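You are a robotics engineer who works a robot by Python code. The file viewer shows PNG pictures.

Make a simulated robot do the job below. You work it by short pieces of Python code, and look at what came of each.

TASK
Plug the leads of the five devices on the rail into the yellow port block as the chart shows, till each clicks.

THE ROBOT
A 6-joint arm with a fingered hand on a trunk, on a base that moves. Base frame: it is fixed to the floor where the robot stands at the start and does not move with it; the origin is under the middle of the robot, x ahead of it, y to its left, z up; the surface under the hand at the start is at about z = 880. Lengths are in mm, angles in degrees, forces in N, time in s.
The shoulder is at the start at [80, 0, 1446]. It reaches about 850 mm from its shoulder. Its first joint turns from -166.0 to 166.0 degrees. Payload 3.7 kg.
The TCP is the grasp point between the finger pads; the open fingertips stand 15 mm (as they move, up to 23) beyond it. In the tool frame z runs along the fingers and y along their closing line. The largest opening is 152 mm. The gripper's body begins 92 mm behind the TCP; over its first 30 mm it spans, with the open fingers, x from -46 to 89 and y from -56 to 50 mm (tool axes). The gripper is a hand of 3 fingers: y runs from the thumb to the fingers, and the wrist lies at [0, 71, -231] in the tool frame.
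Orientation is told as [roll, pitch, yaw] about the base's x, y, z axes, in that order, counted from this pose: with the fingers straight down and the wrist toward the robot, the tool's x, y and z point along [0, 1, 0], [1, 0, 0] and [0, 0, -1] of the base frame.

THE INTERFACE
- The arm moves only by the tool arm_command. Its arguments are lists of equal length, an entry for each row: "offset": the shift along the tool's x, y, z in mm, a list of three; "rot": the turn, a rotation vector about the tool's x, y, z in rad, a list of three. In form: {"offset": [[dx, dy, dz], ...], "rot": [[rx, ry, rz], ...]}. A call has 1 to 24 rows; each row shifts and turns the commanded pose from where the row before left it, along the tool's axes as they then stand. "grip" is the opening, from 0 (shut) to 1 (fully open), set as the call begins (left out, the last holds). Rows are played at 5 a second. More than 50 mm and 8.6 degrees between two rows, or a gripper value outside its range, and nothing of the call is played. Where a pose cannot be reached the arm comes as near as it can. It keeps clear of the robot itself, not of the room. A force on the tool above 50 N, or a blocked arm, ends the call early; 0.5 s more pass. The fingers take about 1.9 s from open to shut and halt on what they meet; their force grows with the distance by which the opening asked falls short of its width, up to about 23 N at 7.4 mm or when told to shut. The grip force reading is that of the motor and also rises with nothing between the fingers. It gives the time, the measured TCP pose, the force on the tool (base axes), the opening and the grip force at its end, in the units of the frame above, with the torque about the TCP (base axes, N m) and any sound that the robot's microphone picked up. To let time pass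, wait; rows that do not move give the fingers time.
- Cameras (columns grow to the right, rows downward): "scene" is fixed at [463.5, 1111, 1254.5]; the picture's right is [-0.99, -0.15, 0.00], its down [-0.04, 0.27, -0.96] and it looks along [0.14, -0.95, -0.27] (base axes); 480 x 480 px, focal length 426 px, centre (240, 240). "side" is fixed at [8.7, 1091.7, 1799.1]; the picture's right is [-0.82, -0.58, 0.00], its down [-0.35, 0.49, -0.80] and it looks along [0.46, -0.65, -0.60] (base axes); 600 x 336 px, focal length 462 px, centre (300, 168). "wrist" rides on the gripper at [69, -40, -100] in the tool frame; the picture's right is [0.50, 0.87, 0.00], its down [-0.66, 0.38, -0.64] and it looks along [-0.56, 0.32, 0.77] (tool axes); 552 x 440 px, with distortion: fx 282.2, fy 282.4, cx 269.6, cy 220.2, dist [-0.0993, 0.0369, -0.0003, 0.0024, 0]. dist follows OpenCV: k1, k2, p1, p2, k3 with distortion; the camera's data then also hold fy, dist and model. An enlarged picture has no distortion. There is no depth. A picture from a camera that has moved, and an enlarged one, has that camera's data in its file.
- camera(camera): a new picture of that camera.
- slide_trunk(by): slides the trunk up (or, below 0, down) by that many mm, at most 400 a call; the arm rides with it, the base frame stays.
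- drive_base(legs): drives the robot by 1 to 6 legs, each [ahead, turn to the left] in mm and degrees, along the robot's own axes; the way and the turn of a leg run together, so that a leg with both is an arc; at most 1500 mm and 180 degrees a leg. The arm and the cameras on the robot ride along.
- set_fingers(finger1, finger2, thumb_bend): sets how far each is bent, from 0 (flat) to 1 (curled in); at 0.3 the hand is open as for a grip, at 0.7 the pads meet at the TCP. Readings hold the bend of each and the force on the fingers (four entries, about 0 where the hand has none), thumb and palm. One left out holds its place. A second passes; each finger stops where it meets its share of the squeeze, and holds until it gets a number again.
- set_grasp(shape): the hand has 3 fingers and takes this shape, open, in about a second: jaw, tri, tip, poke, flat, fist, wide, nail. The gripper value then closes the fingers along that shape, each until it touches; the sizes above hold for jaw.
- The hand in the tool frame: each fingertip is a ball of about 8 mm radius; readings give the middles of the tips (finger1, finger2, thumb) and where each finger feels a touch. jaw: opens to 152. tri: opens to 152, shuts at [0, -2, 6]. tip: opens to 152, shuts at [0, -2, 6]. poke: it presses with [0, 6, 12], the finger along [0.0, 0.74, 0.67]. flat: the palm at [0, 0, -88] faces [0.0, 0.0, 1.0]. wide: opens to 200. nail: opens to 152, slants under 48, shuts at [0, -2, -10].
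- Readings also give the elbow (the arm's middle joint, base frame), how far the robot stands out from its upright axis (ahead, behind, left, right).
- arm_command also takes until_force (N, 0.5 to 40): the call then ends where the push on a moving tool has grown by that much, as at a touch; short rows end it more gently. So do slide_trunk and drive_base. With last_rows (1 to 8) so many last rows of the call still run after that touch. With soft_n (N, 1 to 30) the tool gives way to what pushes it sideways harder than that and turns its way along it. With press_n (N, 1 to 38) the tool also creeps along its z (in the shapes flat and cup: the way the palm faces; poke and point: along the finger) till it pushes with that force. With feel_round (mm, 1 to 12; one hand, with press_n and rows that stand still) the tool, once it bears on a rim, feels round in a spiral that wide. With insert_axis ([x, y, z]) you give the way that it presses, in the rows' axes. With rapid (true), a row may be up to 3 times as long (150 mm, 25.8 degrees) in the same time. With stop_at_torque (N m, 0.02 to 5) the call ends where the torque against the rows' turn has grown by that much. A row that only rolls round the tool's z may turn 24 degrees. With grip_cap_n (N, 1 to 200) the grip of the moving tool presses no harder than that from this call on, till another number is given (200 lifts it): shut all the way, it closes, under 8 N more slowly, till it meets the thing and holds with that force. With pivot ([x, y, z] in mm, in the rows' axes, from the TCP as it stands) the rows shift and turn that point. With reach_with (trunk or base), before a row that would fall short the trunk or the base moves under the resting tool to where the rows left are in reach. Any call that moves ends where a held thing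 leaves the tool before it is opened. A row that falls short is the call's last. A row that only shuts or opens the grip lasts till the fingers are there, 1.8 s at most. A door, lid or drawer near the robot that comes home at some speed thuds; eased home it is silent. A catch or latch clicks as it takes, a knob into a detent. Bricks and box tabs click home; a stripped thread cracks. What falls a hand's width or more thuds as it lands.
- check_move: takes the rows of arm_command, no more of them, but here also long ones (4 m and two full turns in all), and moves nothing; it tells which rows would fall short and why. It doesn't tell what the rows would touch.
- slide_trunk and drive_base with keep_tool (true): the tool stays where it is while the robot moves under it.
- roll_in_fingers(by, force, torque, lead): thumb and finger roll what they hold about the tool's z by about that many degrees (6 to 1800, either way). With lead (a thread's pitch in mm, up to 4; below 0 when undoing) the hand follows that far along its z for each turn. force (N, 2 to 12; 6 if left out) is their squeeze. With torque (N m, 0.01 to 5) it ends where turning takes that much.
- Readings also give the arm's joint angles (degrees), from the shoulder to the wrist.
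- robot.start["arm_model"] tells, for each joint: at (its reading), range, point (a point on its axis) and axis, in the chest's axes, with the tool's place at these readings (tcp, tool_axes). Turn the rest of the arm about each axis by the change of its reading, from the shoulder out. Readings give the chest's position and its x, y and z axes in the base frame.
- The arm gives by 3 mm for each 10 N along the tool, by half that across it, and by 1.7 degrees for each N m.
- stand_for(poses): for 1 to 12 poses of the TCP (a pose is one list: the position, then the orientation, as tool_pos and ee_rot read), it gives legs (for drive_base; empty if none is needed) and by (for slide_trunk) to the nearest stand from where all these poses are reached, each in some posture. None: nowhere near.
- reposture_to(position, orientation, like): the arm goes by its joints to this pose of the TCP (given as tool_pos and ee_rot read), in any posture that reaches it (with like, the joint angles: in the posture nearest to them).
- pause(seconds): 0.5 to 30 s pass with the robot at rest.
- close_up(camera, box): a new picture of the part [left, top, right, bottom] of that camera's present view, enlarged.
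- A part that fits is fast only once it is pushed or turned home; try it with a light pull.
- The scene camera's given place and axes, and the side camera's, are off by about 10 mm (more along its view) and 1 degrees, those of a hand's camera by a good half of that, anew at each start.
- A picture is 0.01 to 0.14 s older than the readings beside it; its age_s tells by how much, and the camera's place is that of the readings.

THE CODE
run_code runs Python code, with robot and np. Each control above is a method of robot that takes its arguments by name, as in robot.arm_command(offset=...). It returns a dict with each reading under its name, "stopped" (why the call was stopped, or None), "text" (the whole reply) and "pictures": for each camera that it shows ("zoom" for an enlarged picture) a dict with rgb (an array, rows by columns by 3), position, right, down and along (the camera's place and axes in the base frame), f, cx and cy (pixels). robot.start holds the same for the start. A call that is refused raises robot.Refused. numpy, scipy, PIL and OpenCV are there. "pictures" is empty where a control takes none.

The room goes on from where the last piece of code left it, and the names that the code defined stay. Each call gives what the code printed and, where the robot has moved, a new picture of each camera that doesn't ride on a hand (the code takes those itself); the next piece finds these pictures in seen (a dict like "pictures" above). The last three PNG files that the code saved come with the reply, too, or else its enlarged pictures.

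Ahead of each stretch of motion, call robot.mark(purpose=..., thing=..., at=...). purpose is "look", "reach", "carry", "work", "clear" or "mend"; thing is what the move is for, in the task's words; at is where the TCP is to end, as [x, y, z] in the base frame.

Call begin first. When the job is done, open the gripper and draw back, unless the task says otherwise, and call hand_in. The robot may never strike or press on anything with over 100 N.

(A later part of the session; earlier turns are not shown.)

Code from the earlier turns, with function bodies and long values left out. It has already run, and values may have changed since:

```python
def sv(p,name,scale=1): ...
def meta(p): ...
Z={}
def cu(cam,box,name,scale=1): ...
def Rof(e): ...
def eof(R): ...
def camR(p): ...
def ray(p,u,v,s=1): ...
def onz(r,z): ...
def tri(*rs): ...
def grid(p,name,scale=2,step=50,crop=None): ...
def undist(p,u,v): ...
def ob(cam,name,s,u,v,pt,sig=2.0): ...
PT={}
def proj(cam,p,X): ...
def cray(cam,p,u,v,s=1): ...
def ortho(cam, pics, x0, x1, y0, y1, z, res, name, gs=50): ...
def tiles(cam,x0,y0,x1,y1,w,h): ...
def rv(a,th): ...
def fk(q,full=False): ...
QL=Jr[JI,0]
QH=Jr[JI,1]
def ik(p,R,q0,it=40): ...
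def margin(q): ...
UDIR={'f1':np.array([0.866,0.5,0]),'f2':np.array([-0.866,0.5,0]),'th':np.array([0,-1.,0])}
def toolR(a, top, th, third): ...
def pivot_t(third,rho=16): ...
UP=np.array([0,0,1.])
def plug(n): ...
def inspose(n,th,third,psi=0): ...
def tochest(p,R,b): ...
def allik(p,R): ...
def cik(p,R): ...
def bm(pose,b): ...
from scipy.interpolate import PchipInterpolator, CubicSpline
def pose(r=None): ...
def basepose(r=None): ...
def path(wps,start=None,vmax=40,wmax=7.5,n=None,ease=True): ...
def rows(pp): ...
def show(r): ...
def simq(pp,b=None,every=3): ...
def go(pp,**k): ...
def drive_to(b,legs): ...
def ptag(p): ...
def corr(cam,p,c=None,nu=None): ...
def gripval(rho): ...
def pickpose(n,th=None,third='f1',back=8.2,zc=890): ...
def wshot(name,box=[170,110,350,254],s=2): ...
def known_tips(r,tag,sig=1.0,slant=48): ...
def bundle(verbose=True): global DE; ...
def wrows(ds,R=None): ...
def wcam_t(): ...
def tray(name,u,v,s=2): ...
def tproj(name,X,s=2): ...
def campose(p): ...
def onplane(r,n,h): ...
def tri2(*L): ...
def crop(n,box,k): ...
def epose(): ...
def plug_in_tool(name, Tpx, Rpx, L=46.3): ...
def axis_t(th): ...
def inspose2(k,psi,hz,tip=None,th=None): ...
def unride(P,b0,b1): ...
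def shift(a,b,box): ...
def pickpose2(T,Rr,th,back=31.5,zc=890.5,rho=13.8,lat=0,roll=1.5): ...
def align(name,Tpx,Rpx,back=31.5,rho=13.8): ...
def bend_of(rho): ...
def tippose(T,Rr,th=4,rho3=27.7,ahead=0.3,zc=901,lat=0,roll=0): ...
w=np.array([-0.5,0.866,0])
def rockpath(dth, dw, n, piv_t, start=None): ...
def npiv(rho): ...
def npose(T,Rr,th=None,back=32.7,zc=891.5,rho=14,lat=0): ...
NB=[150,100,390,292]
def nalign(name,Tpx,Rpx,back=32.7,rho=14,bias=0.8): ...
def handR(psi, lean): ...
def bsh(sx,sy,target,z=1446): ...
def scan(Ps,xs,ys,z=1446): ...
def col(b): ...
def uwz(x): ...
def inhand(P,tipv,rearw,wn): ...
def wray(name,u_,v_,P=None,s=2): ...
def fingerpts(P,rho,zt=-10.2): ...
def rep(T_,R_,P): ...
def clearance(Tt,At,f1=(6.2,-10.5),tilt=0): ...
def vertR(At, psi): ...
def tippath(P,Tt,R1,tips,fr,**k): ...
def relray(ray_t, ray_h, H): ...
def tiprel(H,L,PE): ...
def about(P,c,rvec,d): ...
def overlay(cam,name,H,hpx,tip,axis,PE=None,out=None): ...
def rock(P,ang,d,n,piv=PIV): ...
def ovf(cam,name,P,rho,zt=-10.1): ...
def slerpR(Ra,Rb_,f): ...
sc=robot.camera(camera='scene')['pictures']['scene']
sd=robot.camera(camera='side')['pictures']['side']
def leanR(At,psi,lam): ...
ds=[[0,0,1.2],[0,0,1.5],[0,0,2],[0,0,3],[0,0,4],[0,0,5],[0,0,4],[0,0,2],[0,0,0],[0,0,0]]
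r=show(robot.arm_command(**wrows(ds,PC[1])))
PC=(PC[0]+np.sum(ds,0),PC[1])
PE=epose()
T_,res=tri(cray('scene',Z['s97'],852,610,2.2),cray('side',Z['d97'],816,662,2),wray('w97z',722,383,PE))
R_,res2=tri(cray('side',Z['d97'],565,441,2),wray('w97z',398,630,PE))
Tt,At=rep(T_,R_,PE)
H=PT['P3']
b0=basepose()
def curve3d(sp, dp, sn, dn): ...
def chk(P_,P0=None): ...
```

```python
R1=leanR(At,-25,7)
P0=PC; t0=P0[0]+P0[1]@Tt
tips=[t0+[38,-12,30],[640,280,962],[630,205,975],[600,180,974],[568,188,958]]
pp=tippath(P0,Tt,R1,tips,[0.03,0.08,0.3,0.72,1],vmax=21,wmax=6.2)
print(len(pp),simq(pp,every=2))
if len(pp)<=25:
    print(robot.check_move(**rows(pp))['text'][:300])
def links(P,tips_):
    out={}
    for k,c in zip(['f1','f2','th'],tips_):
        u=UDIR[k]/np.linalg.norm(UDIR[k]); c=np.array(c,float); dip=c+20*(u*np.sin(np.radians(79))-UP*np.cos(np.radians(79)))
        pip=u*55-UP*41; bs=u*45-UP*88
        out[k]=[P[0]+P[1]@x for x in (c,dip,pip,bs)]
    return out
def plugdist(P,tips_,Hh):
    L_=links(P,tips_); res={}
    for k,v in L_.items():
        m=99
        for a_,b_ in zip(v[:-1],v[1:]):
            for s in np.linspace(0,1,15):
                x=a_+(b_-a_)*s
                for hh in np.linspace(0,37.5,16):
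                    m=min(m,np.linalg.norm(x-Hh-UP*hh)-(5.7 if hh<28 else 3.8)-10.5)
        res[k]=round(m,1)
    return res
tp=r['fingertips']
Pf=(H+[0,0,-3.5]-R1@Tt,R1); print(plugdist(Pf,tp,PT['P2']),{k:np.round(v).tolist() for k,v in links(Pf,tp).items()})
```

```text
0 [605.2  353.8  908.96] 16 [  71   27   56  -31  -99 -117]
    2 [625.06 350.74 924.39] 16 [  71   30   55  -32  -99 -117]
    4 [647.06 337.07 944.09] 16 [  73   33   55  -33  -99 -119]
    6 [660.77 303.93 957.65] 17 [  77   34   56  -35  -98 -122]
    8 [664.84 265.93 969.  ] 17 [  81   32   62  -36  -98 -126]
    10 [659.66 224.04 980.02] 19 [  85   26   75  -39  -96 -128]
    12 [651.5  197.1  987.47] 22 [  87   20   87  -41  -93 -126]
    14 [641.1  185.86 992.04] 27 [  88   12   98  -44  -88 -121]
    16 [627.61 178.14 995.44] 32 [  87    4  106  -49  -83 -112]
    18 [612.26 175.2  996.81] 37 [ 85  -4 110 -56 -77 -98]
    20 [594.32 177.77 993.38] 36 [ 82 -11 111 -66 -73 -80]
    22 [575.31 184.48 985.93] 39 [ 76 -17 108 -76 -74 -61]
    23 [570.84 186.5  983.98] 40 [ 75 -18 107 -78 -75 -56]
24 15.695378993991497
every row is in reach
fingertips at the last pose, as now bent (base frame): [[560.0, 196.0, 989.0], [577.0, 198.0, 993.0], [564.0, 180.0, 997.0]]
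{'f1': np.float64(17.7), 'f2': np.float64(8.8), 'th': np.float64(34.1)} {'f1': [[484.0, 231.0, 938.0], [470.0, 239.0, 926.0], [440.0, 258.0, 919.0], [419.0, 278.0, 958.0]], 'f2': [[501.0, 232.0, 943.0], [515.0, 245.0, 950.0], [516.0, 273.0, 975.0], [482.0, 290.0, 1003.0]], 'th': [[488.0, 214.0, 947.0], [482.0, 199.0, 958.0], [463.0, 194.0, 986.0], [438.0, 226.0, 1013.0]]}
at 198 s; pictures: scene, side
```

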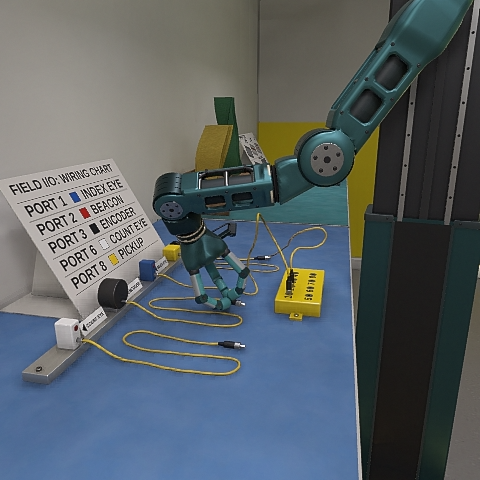

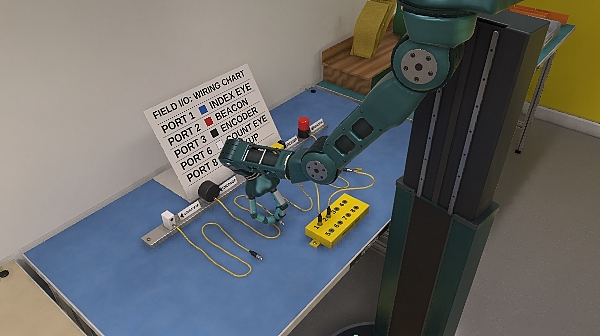

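```python
robot.mark(purpose='carry',thing="encoder's plug to port 3",at=[495,223,943])
r=go(pp+[pp[-1]]); PC=pp[-1]; PE=epose(); print(PE[0],PC[0])
wshot('w99z',NB); cu('scene',[230,200,340,310],'s99',2.2); cu('side',[280,155,390,245],'d99',2)
```

```text
t 203.5 pos [572.0, 185.6, 983.4] rot [-41.2, 28.8, 77.9] F [0.2, -0.2, 0.4] T [0.01, 0.0, 0.0] stopped: None
  open 7.4 bend [0.77, 0.73, 0.6] ff [3.4, 7.1, 0.0, 0.0, 6.8, 0.0] tips [[5.2, 3.0, -14.9], [-11.3, 5.6, -8.7], [-0.6, -12.7, -10.2]] q [74.5, -17.3, 0.0, 106.2, -78.6, -75.1, -55.8] base [247.1, 270.7, 78.3] 1478.1
  >> touch: [[-1.5, -1.7, -8.8], [-8.1, 1.1, -4.1], [-3.1, -7.8, -4.7]]
  >> joints allow a turn about the tool's z of: [270.0, -70.0]
[572.49 185.57 984.02] [570.84 186.5  983.98]
at 203 s; pictures: scene, side, w99z.png, s99.png, d99.png
```

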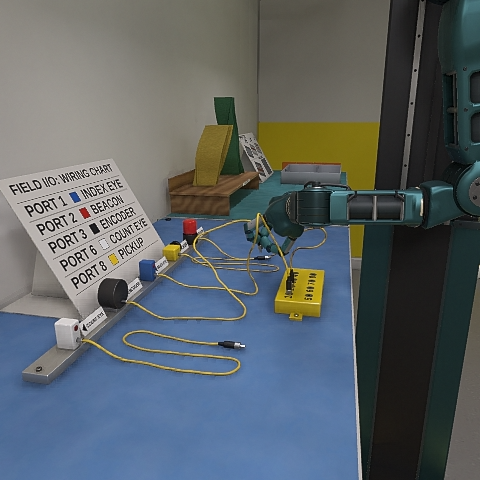

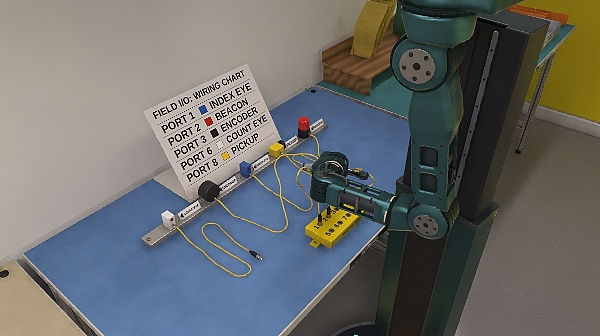

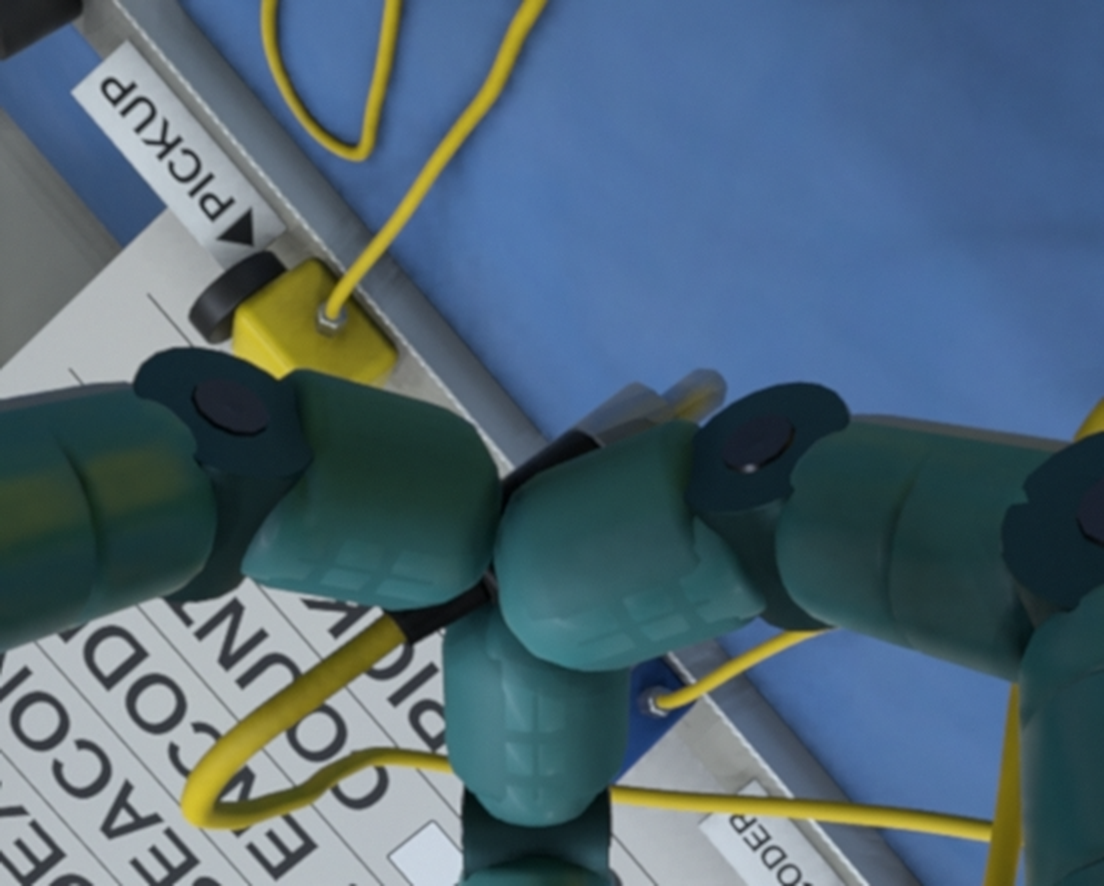

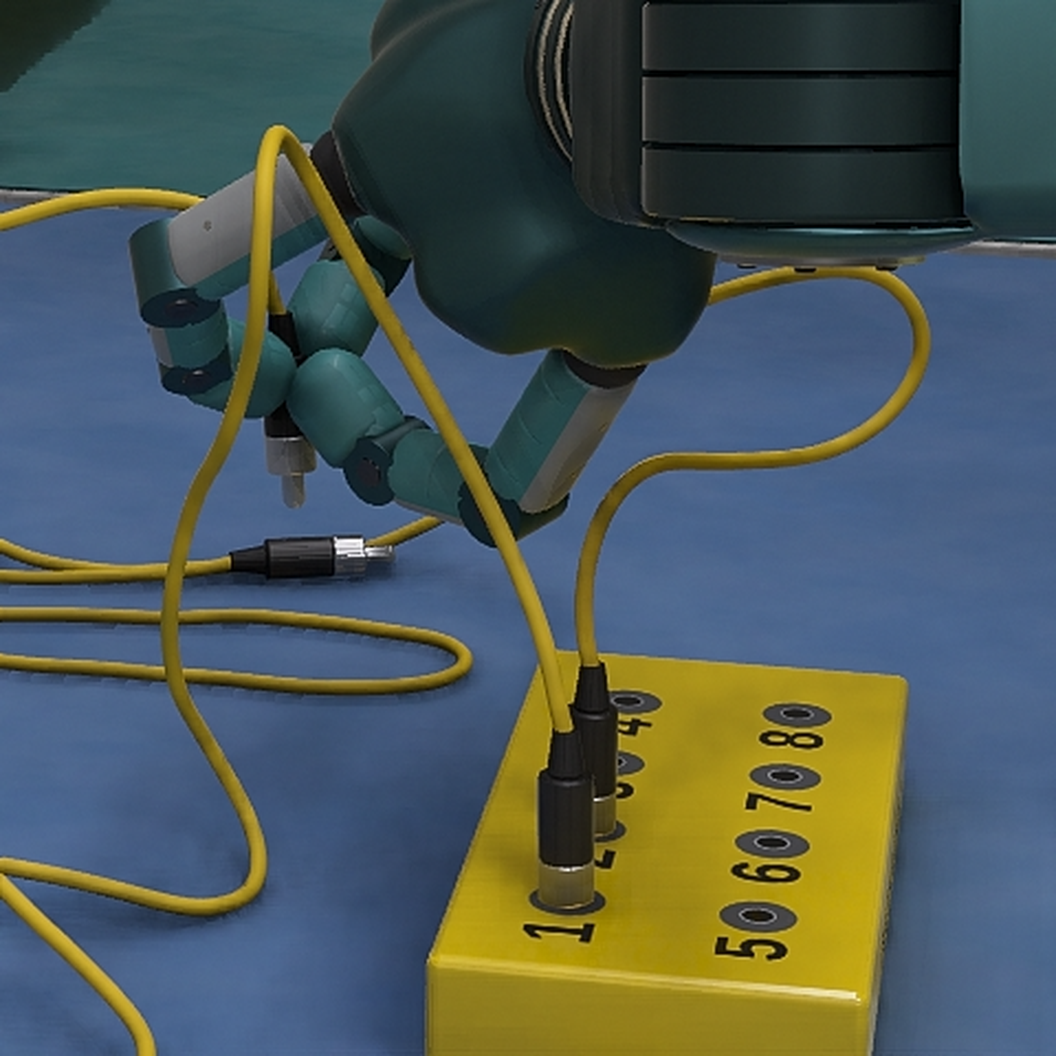

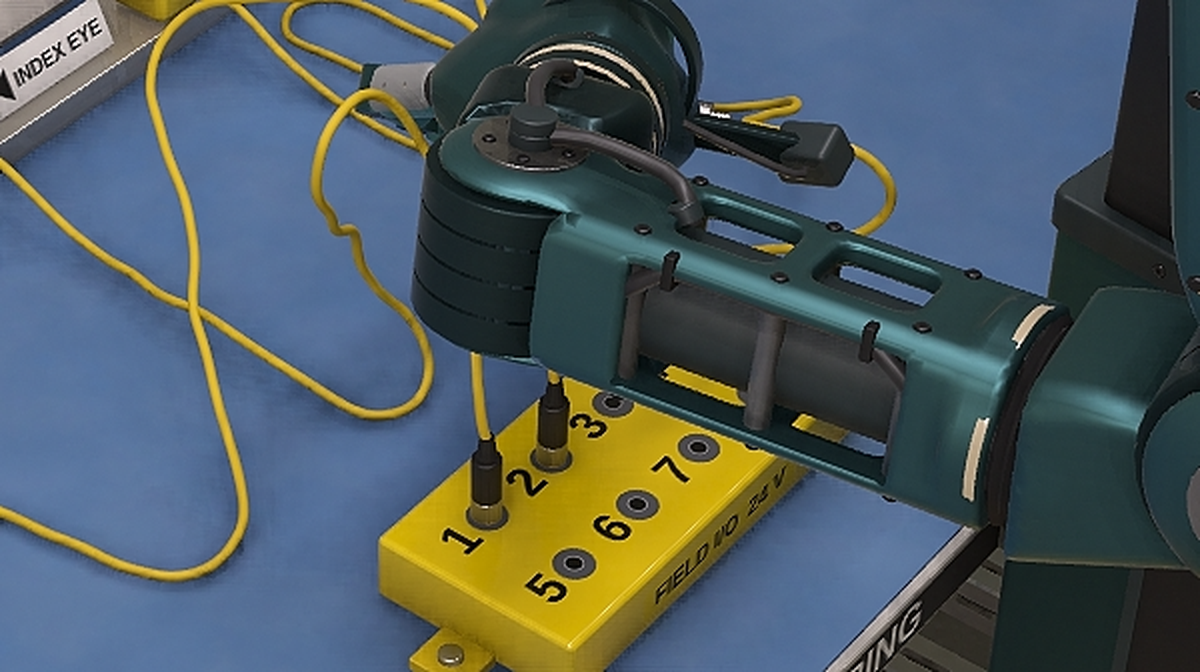

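```python
pp=tippath(PC,Tt,R1,[[535,204,940],[503,219,923],H+[-0.8,0.5,7]],[1,1,1],vmax=9,wmax=6)
print(len(pp),simq(pp,every=4))
r=go(pp+[pp[-1]],until_force=5); PC=pp[-1]; PE=epose(); print(PE[0],PC[0])
a=np.round(proj('scene',sc,H)).astype(int); b=np.round(proj('side',sd,H)).astype(int); print(a,b)
wshot('w100z',NB); cu('scene',[int(a[0]-22),int(a[1]-36),int(a[0]+34),int(a[1]+20)],'s100',2.2); cu('side',[int(b[0]-30),int(b[1]-22),int(b[0]+30),int(b[1]+12)],'d100',2)
```

```text
0 [570.84 186.5  983.98] 40 [ 75 -18 107 -78 -75 -56]
    4 [551.56 195.91 973.4 ] 37 [ 71 -20 106 -79 -78 -52]
    8 [527.29 207.5  960.35] 33 [ 66 -23 105 -79 -82 -47]
    12 [502.87 218.88 947.38] 26 [ 58 -26 104 -78 -89 -42]
    14 [495.55 222.24 943.43] 24 [ 56 -26 103 -78 -91 -40]
15 24.189165710432974
t 207.7 pos [495.9, 223.1, 943.1] rot [-41.2, 28.8, 77.8] F [0.1, -1.8, -0.8] T [0.01, 0.03, 0.0] stopped: None
  open 7.1 bend [0.77, 0.73, 0.6] ff [3.5, 7.2, 0.0, 0.0, 6.8, 0.0] tips [[5.2, 3.0, -14.9], [-11.3, 5.6, -8.7], [0.4, -13.6, -10.1]] q [55.5, -26.2, 0.0, 102.7, -78.0, -91.1, -40.0] base [247.1, 270.7, 78.3] 1478.1
  >> touch: [[-0.5, -0.3, -7.2], [-7.9, 0.5, -3.9], [-2.8, -8.4, -4.8]]
  >> joints allow a turn about the tool's z of: [260.0, -70.0]
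[496.57 222.8  943.46] [495.55 222.24 943.43]
[293 279] [337 209]
at 208 s; pictures: scene, side, w100z.png, s100.png, d100.png
```

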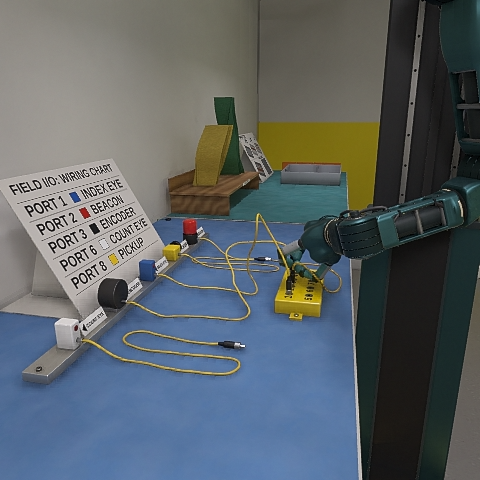

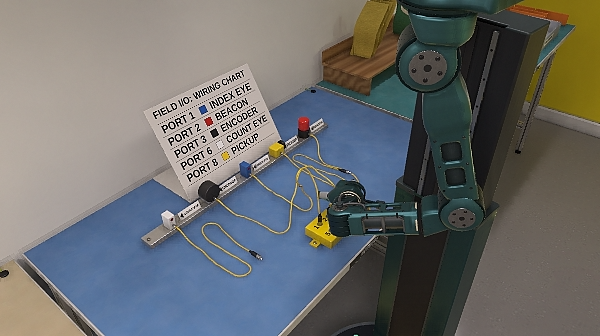

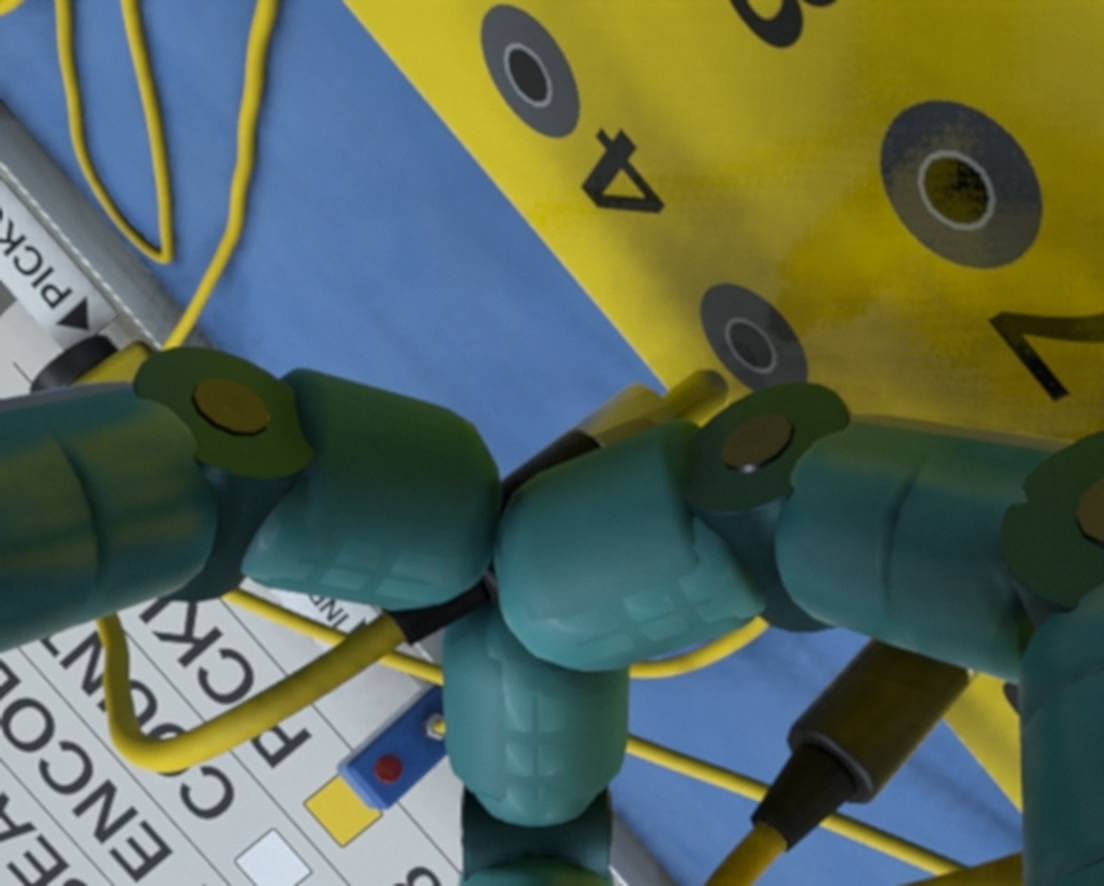

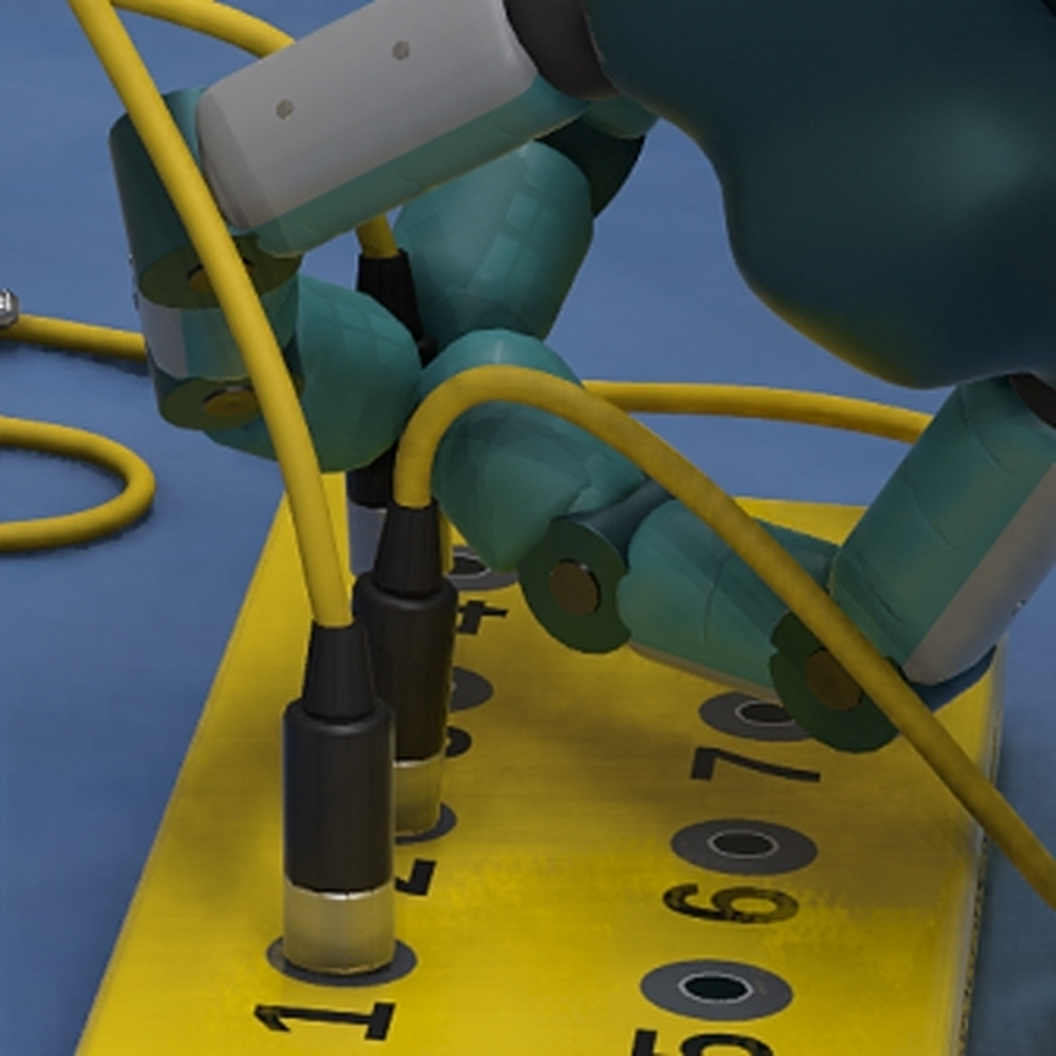

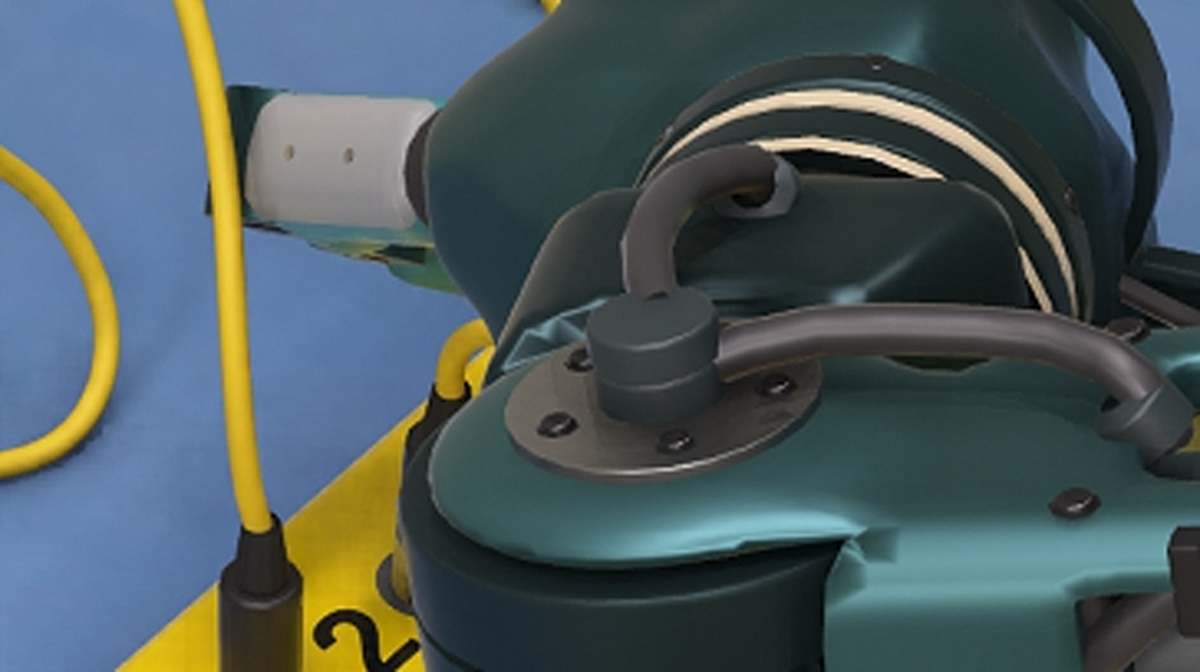

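```python
from scipy.optimize import least_squares
def wfit(name,pts,PE):
    # shift of the hand pose that makes the port centres fall on their pixels
    def f(x):
        return np.concatenate([tproj(name,(PT[k]-PE[0]-x)@PE[1])-np.array(px) for k,px in pts])
    s=least_squares(f,np.zeros(3)); print('shift',s.x.round(2),'res',s.fun.round(1)); return (PE[0]+s.x,PE[1])
PW=wfit('w100z',[('P3',(750,346)),('P4',(528,73)),('P7',(957,188))],PE)
o,d_=wray('w100z',716,380,PW)
for s in (128,130,132,134,136,138): print(s,(o+d_*s-H).round(2))
print('by Tt',(PE[0]+PE[1]@Tt-H).round(2),(PW[0]+PW[1]@Tt-H).round(2), np.linalg.norm(Tt-wcam_t()[0]),tproj('w100z',Tt))
print([proj('scene',Z['s100'],PT[k])*2.2 for k in ('P1','P2','P3','P4','P6')])
Rr,res=tri(cray('scene',Z['s100'],383,254,2.2),wray('w100z',398,630,PW)); print(Rr-H,res)
wshot('w101z',[280,150,340,198]); cu('scene',[284,262,302,280],'s101',2.2)
```

```text
shift [ 0.49 -0.11 -1.42] res [ 2.1 -0.3 -1.2  0.4 -0.6 -0.1]
128 [-14.46   0.7   15.07]
130 [-12.74   0.64  14.06]
132 [-11.02   0.59  13.04]
134 [-9.3   0.53 12.02]
136 [-7.58  0.48 11.01]
138 [-5.86  0.43  9.99]
by Tt [0.23 0.94 7.02] [0.72 0.83 5.6 ] 145.882934193274 [722.44 381.47]
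[array([341.15, 955.39]), array([383.13, 814.44]), array([422.48, 686.07]), array([458.98, 566.63]), array([741.92, 844.96])]
[ 6.12 -2.19 51.77] [np.float64(0.16118856594792913), np.float64(0.16118856594781042)]
at 208 s; pictures: w101z.png, s101.png
```

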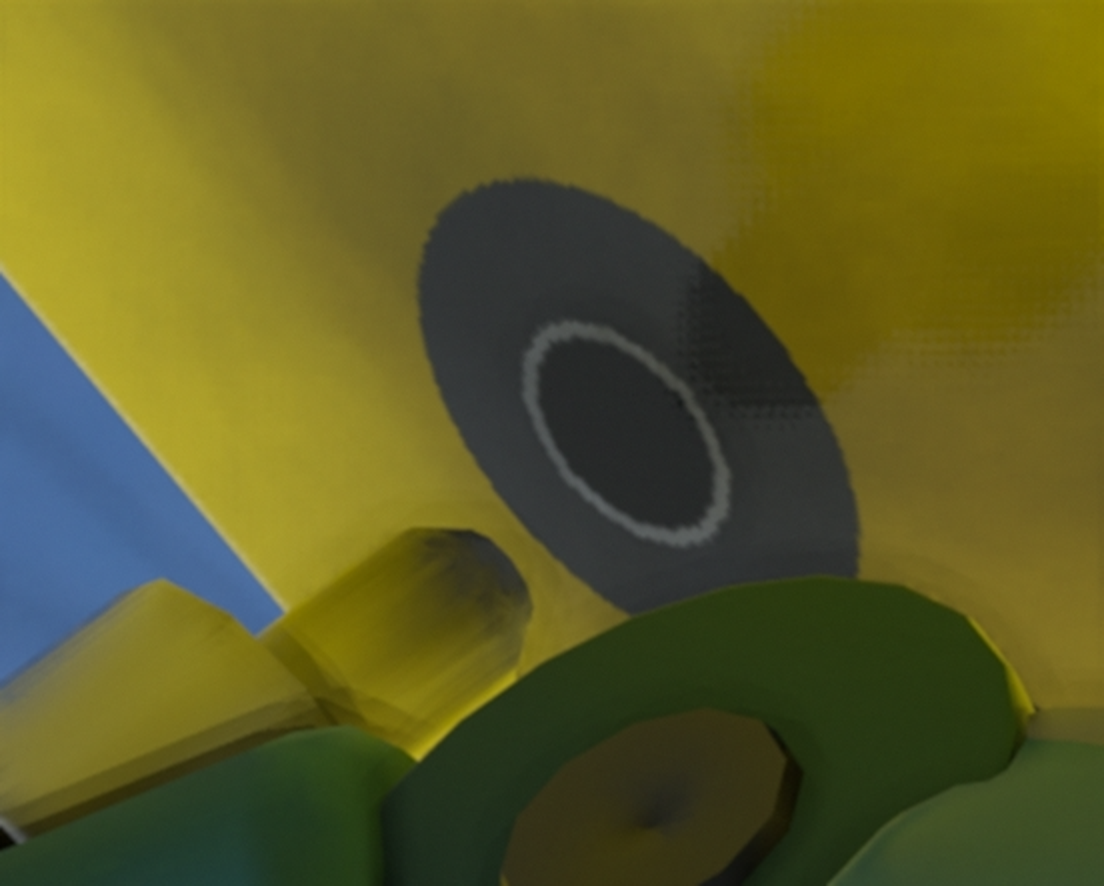

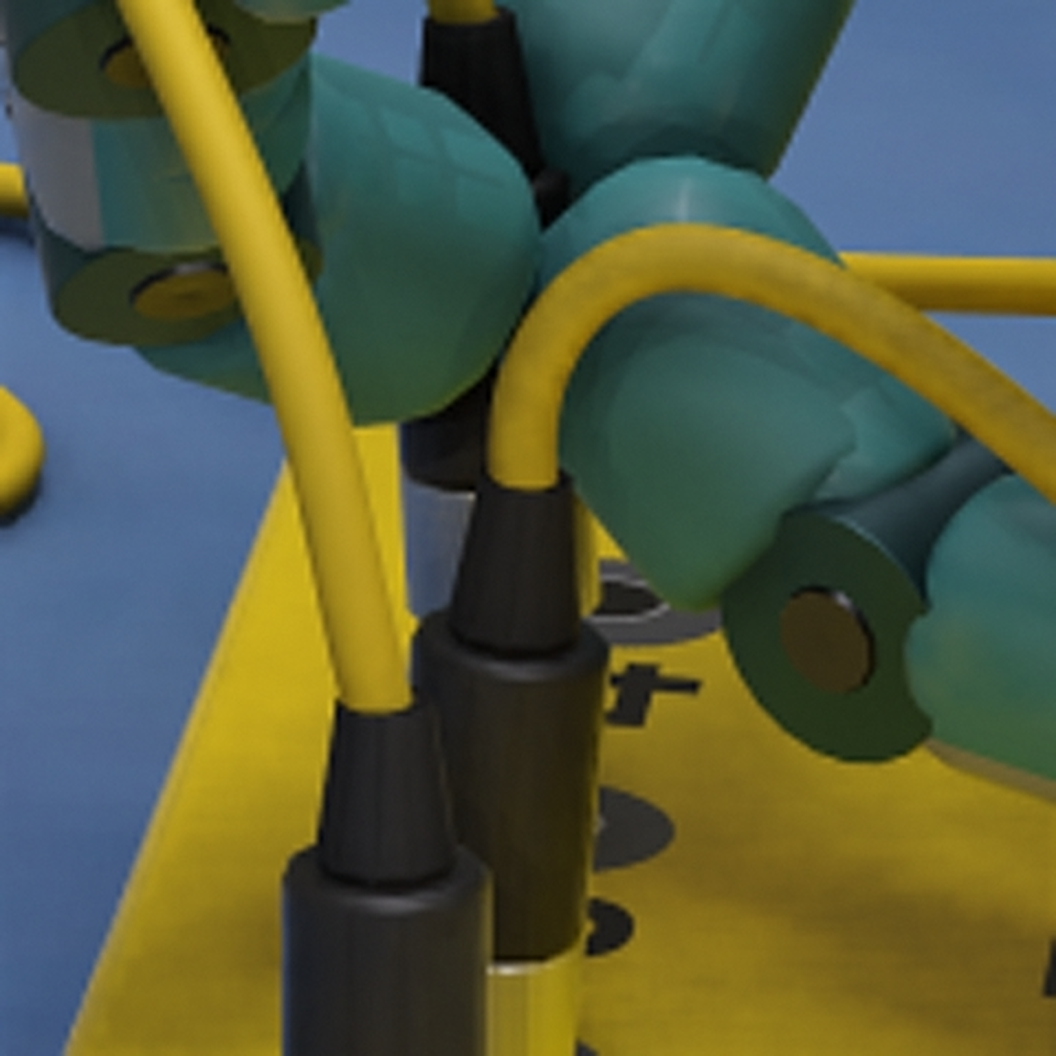

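```python
robot.mark(purpose='carry',thing="encoder's plug into port 3",at=(PE[0]+[-1.9,-0.2,-7.3]).round().tolist())
ds=[[-0.8,-0.1,-0.7],[-0.8,-0.1,-1.2],[-0.4,0,-1.3],[0,0,-1.3],[0,0,-1.2],[0,0,-1.0],[0,0,-0.7],[0,0,0]]
r=show(robot.arm_command(**wrows(ds,PC[1]),until_force=4))
PC=(PC[0]+np.sum(ds,0),PC[1]); PE=epose(); print(PE[0],PC[0])
wshot('w102z',[270,145,350,209]); cu('scene',[278,256,314,292],'s102',2.2)
```

```text
t 210.1 pos [495.0, 221.9, 935.2] rot [-41.2, 28.8, 77.8] F [1.4, -0.6, 3.5] T [0.03, 0.02, 0.01] stopped: None
  open 6.5 bend [0.78, 0.73, 0.6] ff [5.8, 9.8, 0.0, 0.0, 9.7, 0.0] tips [[3.9, 2.2, -15.3], [-11.3, 5.6, -8.7], [0.7, -13.3, -9.5]] q [55.6, -26.1, 0.0, 101.0, -78.0, -90.7, -38.5] base [247.1, 270.7, 78.3] 1478.1
  >> touch: [[-2.4, -1.7, -8.3], [-7.5, 0.8, -2.8], [-3.4, -7.9, -3.8]]
  >> joints allow a turn about the tool's z of: [260.0, -70.0]
[495.51 221.93 936.22] [493.55 222.04 936.03]
at 210 s; pictures: scene, side, w102z.png, s102.png
```

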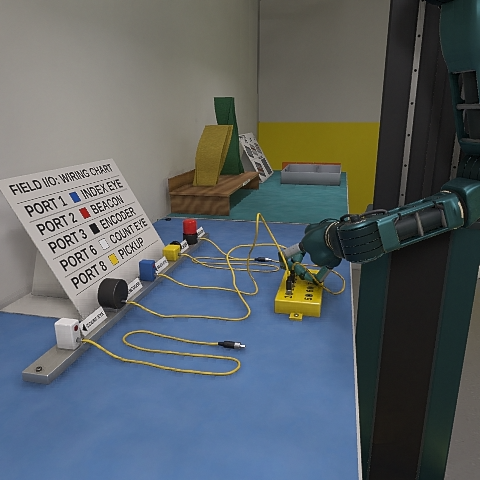

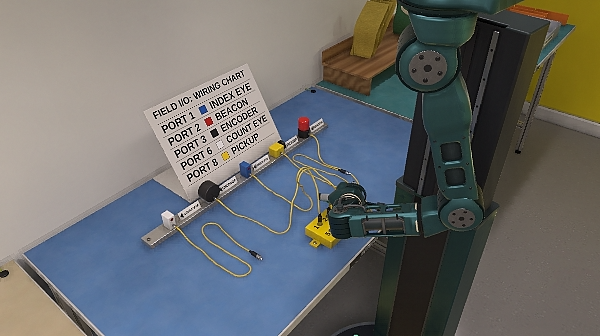

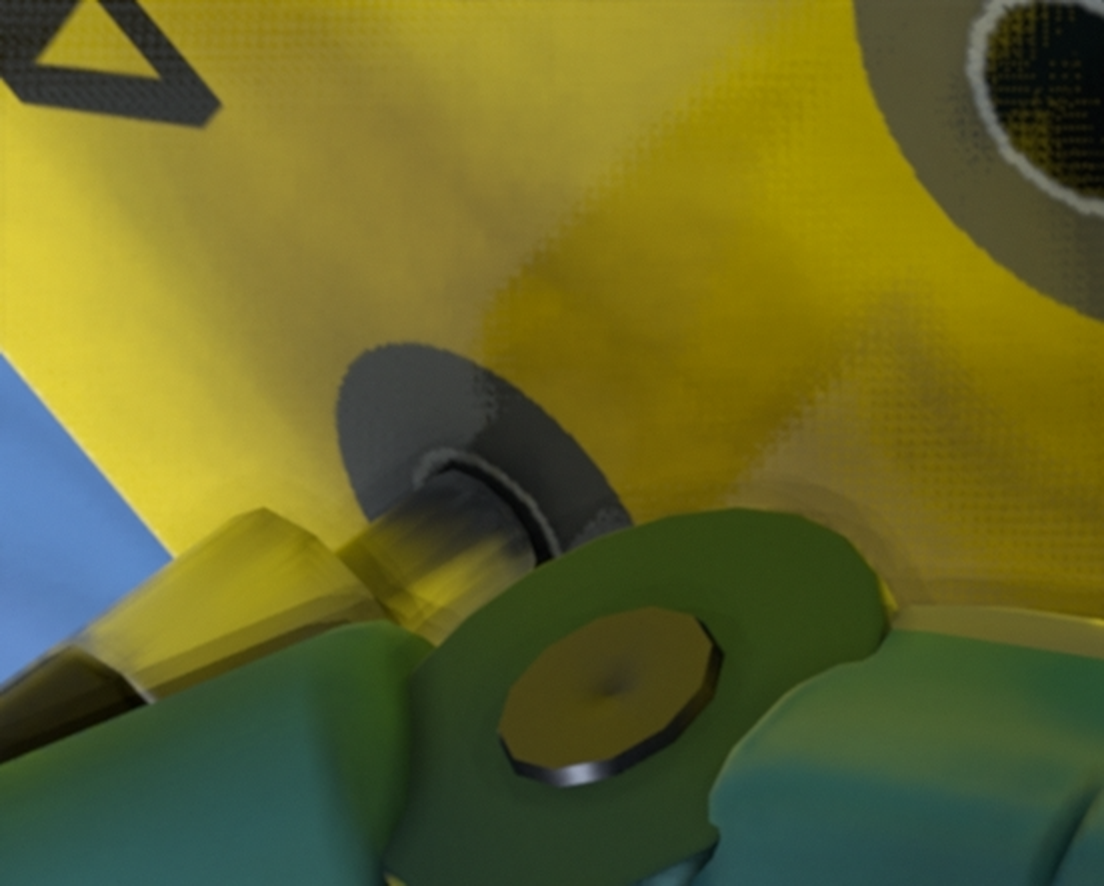

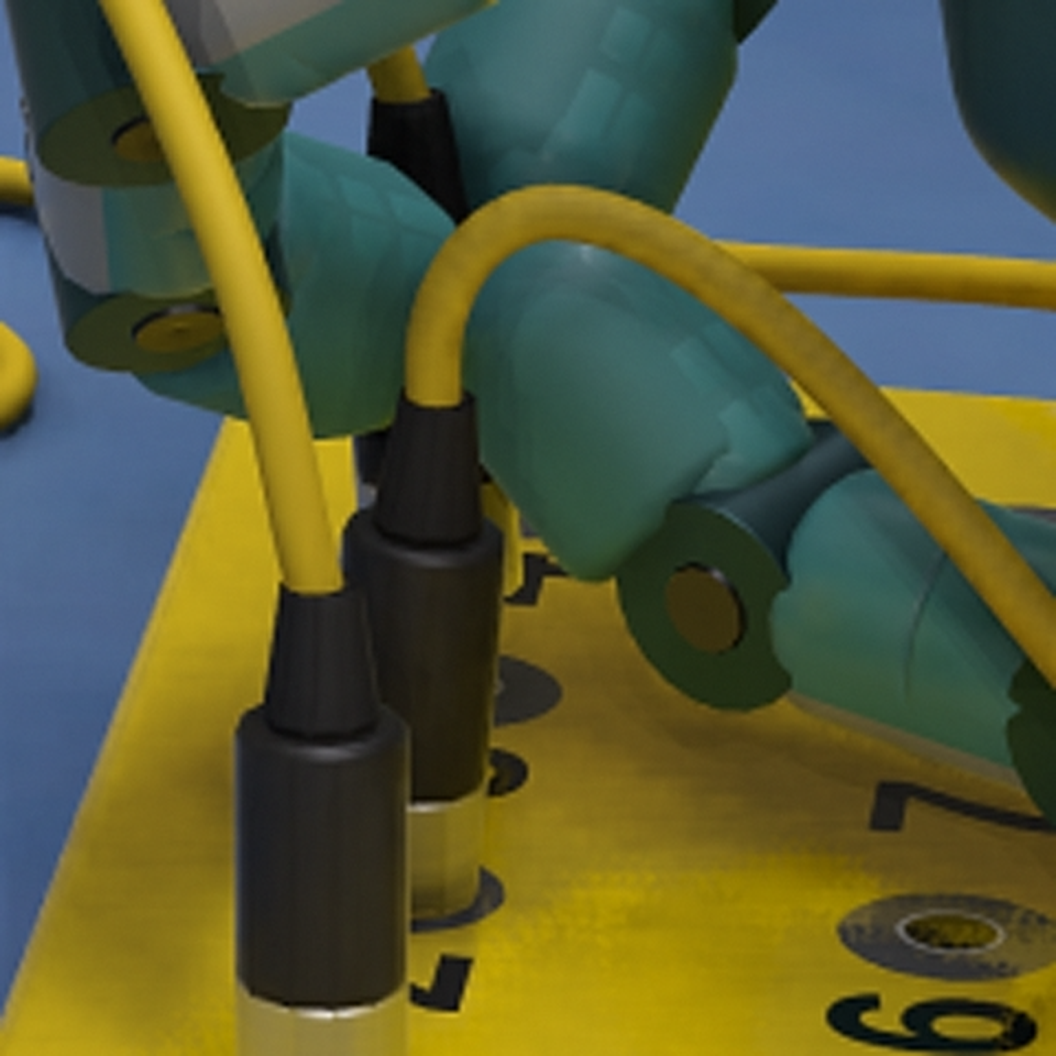

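```python
P=PC; c=P[0]+P[1]@np.array([-5.45,-3.55,-3.3]); ax=P[1]@w; ax[2]=0; ax/=np.linalg.norm(ax)
sg=1 if about(P,c,ax*5,[0,0,0])[1][2,2]<P[1][2,2] else -1
steps=[(1,0,-0.2),(2.5,-0.1,-0.7),(5,-0.4,-1.4),(8,-0.8,-2.0),(11.5,-1.3,-2.4),(15,-1.7,-2.6),(18,-2.0,-2.7),(18,-2.0,-2.7)]
pp=[P]+[about(P,c,sg*ax*a_,[dx,-0.55*dx,dz]) for a_,dx,dz in steps]
robot.mark(purpose='work',thing="encoder's plug into port 3",at=pp[-1][0].round().tolist())
r=go(pp,until_force=6)
PC=pp[-1]; PE=epose(); print(PE[0],PC[0])
wshot('w103z',NB); cu('scene',[271,243,327,299],'s103',2.2); cu('side',[307,187,367,221],'d103',2)
```

```text
t 212.1 pos [493.3, 223.5, 935.8] rot [-23.8, 20.8, 85.3] F [0.8, -0.2, 4.3] T [-0.04, -0.05, 0.02] stopped: None
  open 5.6 bend [0.78, 0.72, 0.6] ff [5.4, 12.9, 0.0, 0.0, 11.5, 0.0] tips [[3.9, 2.6, -13.9], [-10.2, 6.9, -8.3], [1.0, -13.7, -9.0]] q [69.1, -24.3, 0.0, 112.0, -64.8, -83.5, -66.0] base [247.1, 270.7, 78.3] 1478.1
  >> touch: [[-1.0, -1.8, -7.7], [-9.1, 1.4, -1.9], [-3.1, -8.5, -2.6]]
  >> joints allow a turn about the tool's z of: [90.0, -60.0]
[493.83 223.57 936.11] [489.83 224.31 934.26]
at 213 s; pictures: scene, side, w103z.png, s103.png, d103.png
```

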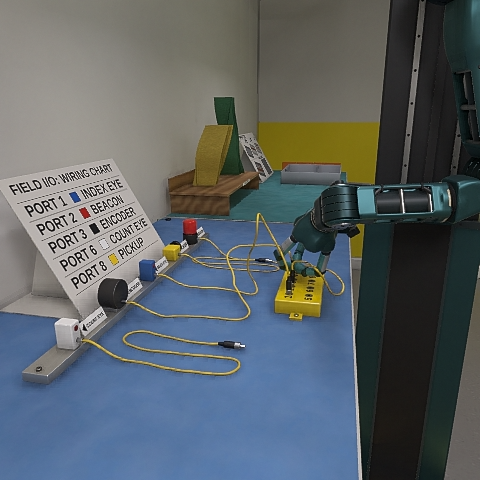

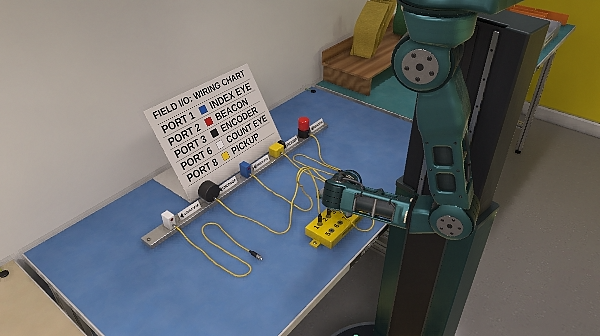

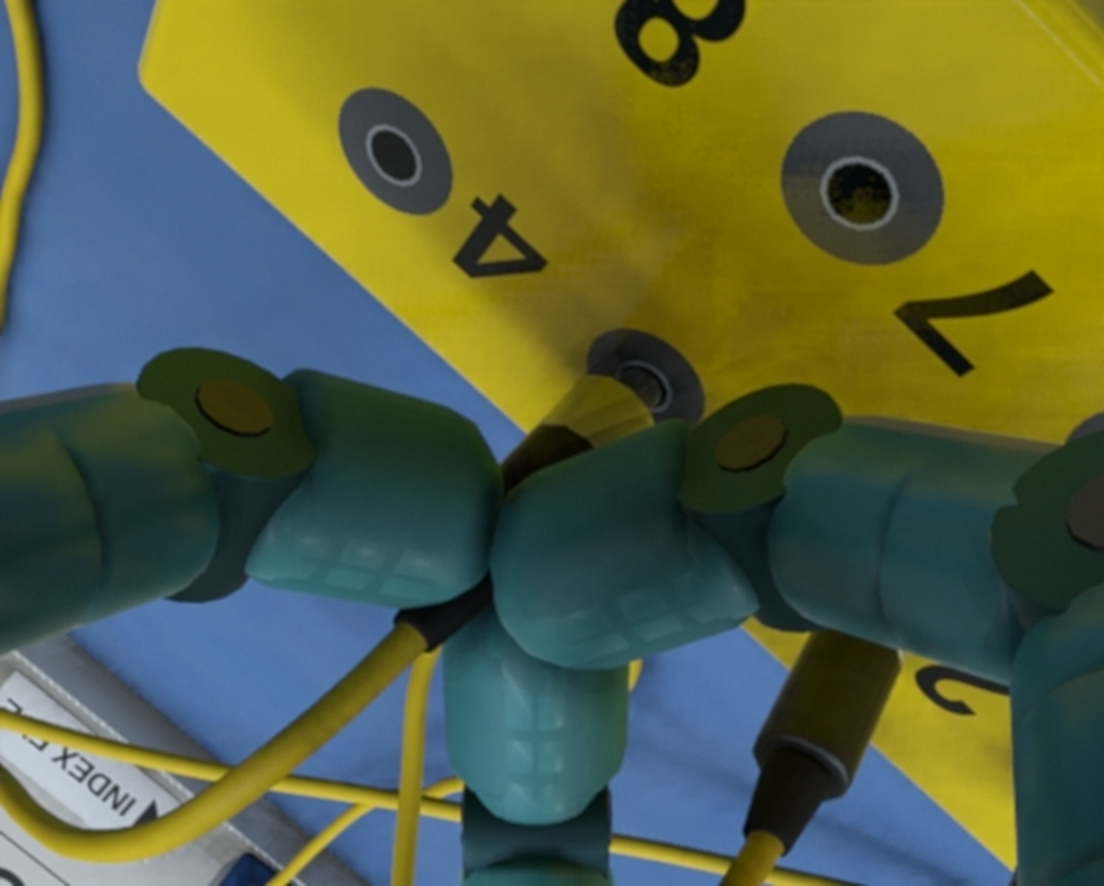

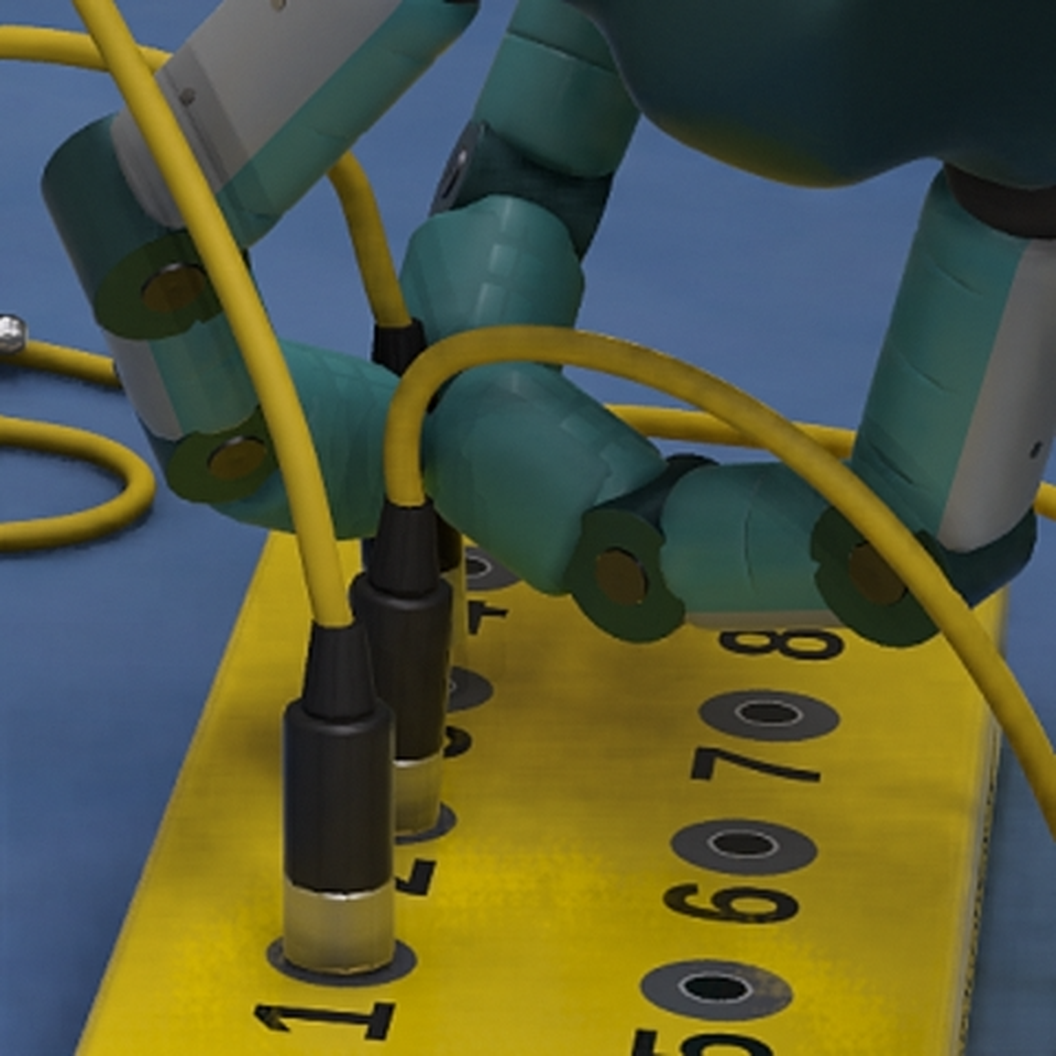

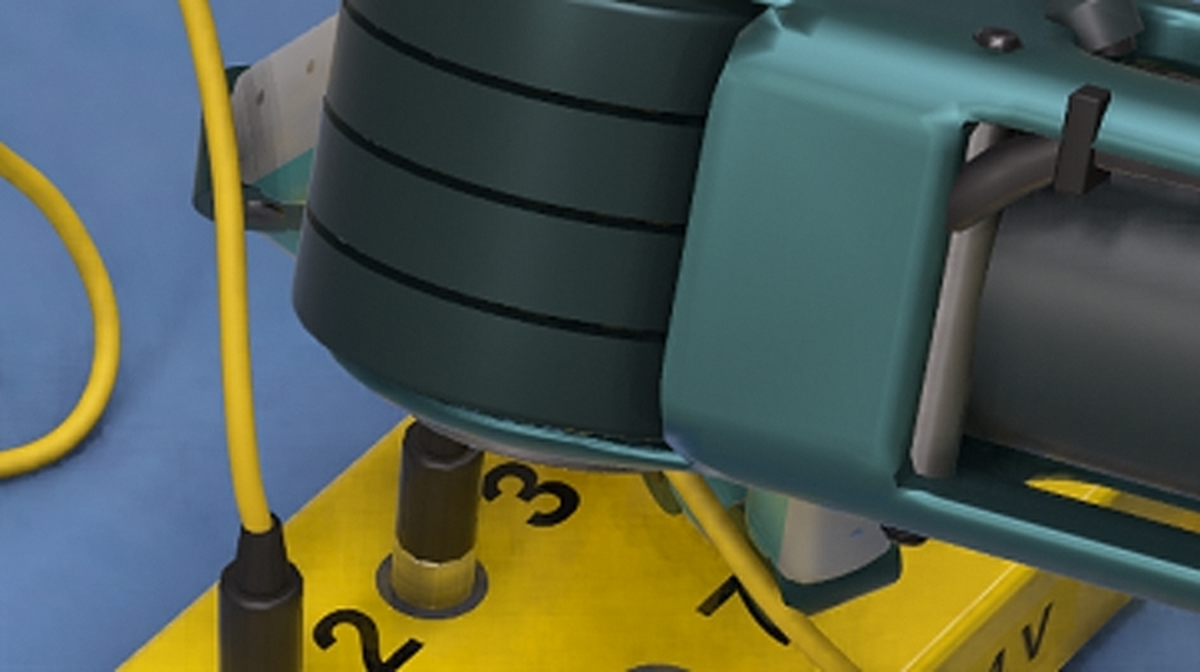

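```python
PW=wfit('w103z',[('P3',(645,386)),('P4',(394,154)),('P7',(859,193))],PE)
Rr,res=tri(cray('scene',Z['s103'],398,323,2.2),wray('w103z',412,636,PW)); print(Rr-H,res)
print(proj('scene',Z['s103'],PT['P1']+UP*37.5)*2.2,proj('scene',Z['s103'],PT['P2']+UP*37.5)*2.2)
```

```text
shift [-1.18 -0.05 -0.77] res [ 0.1  0.1 -0.   0.2 -0.1 -0.3]
[ 4.31 -3.17 43.5 ] [np.float64(0.19481759499569176), np.float64(0.1948175949957081)]
[350.83 627.49] [392.9  498.71]
at 213 s; pictures: none, as the robot has not moved
```

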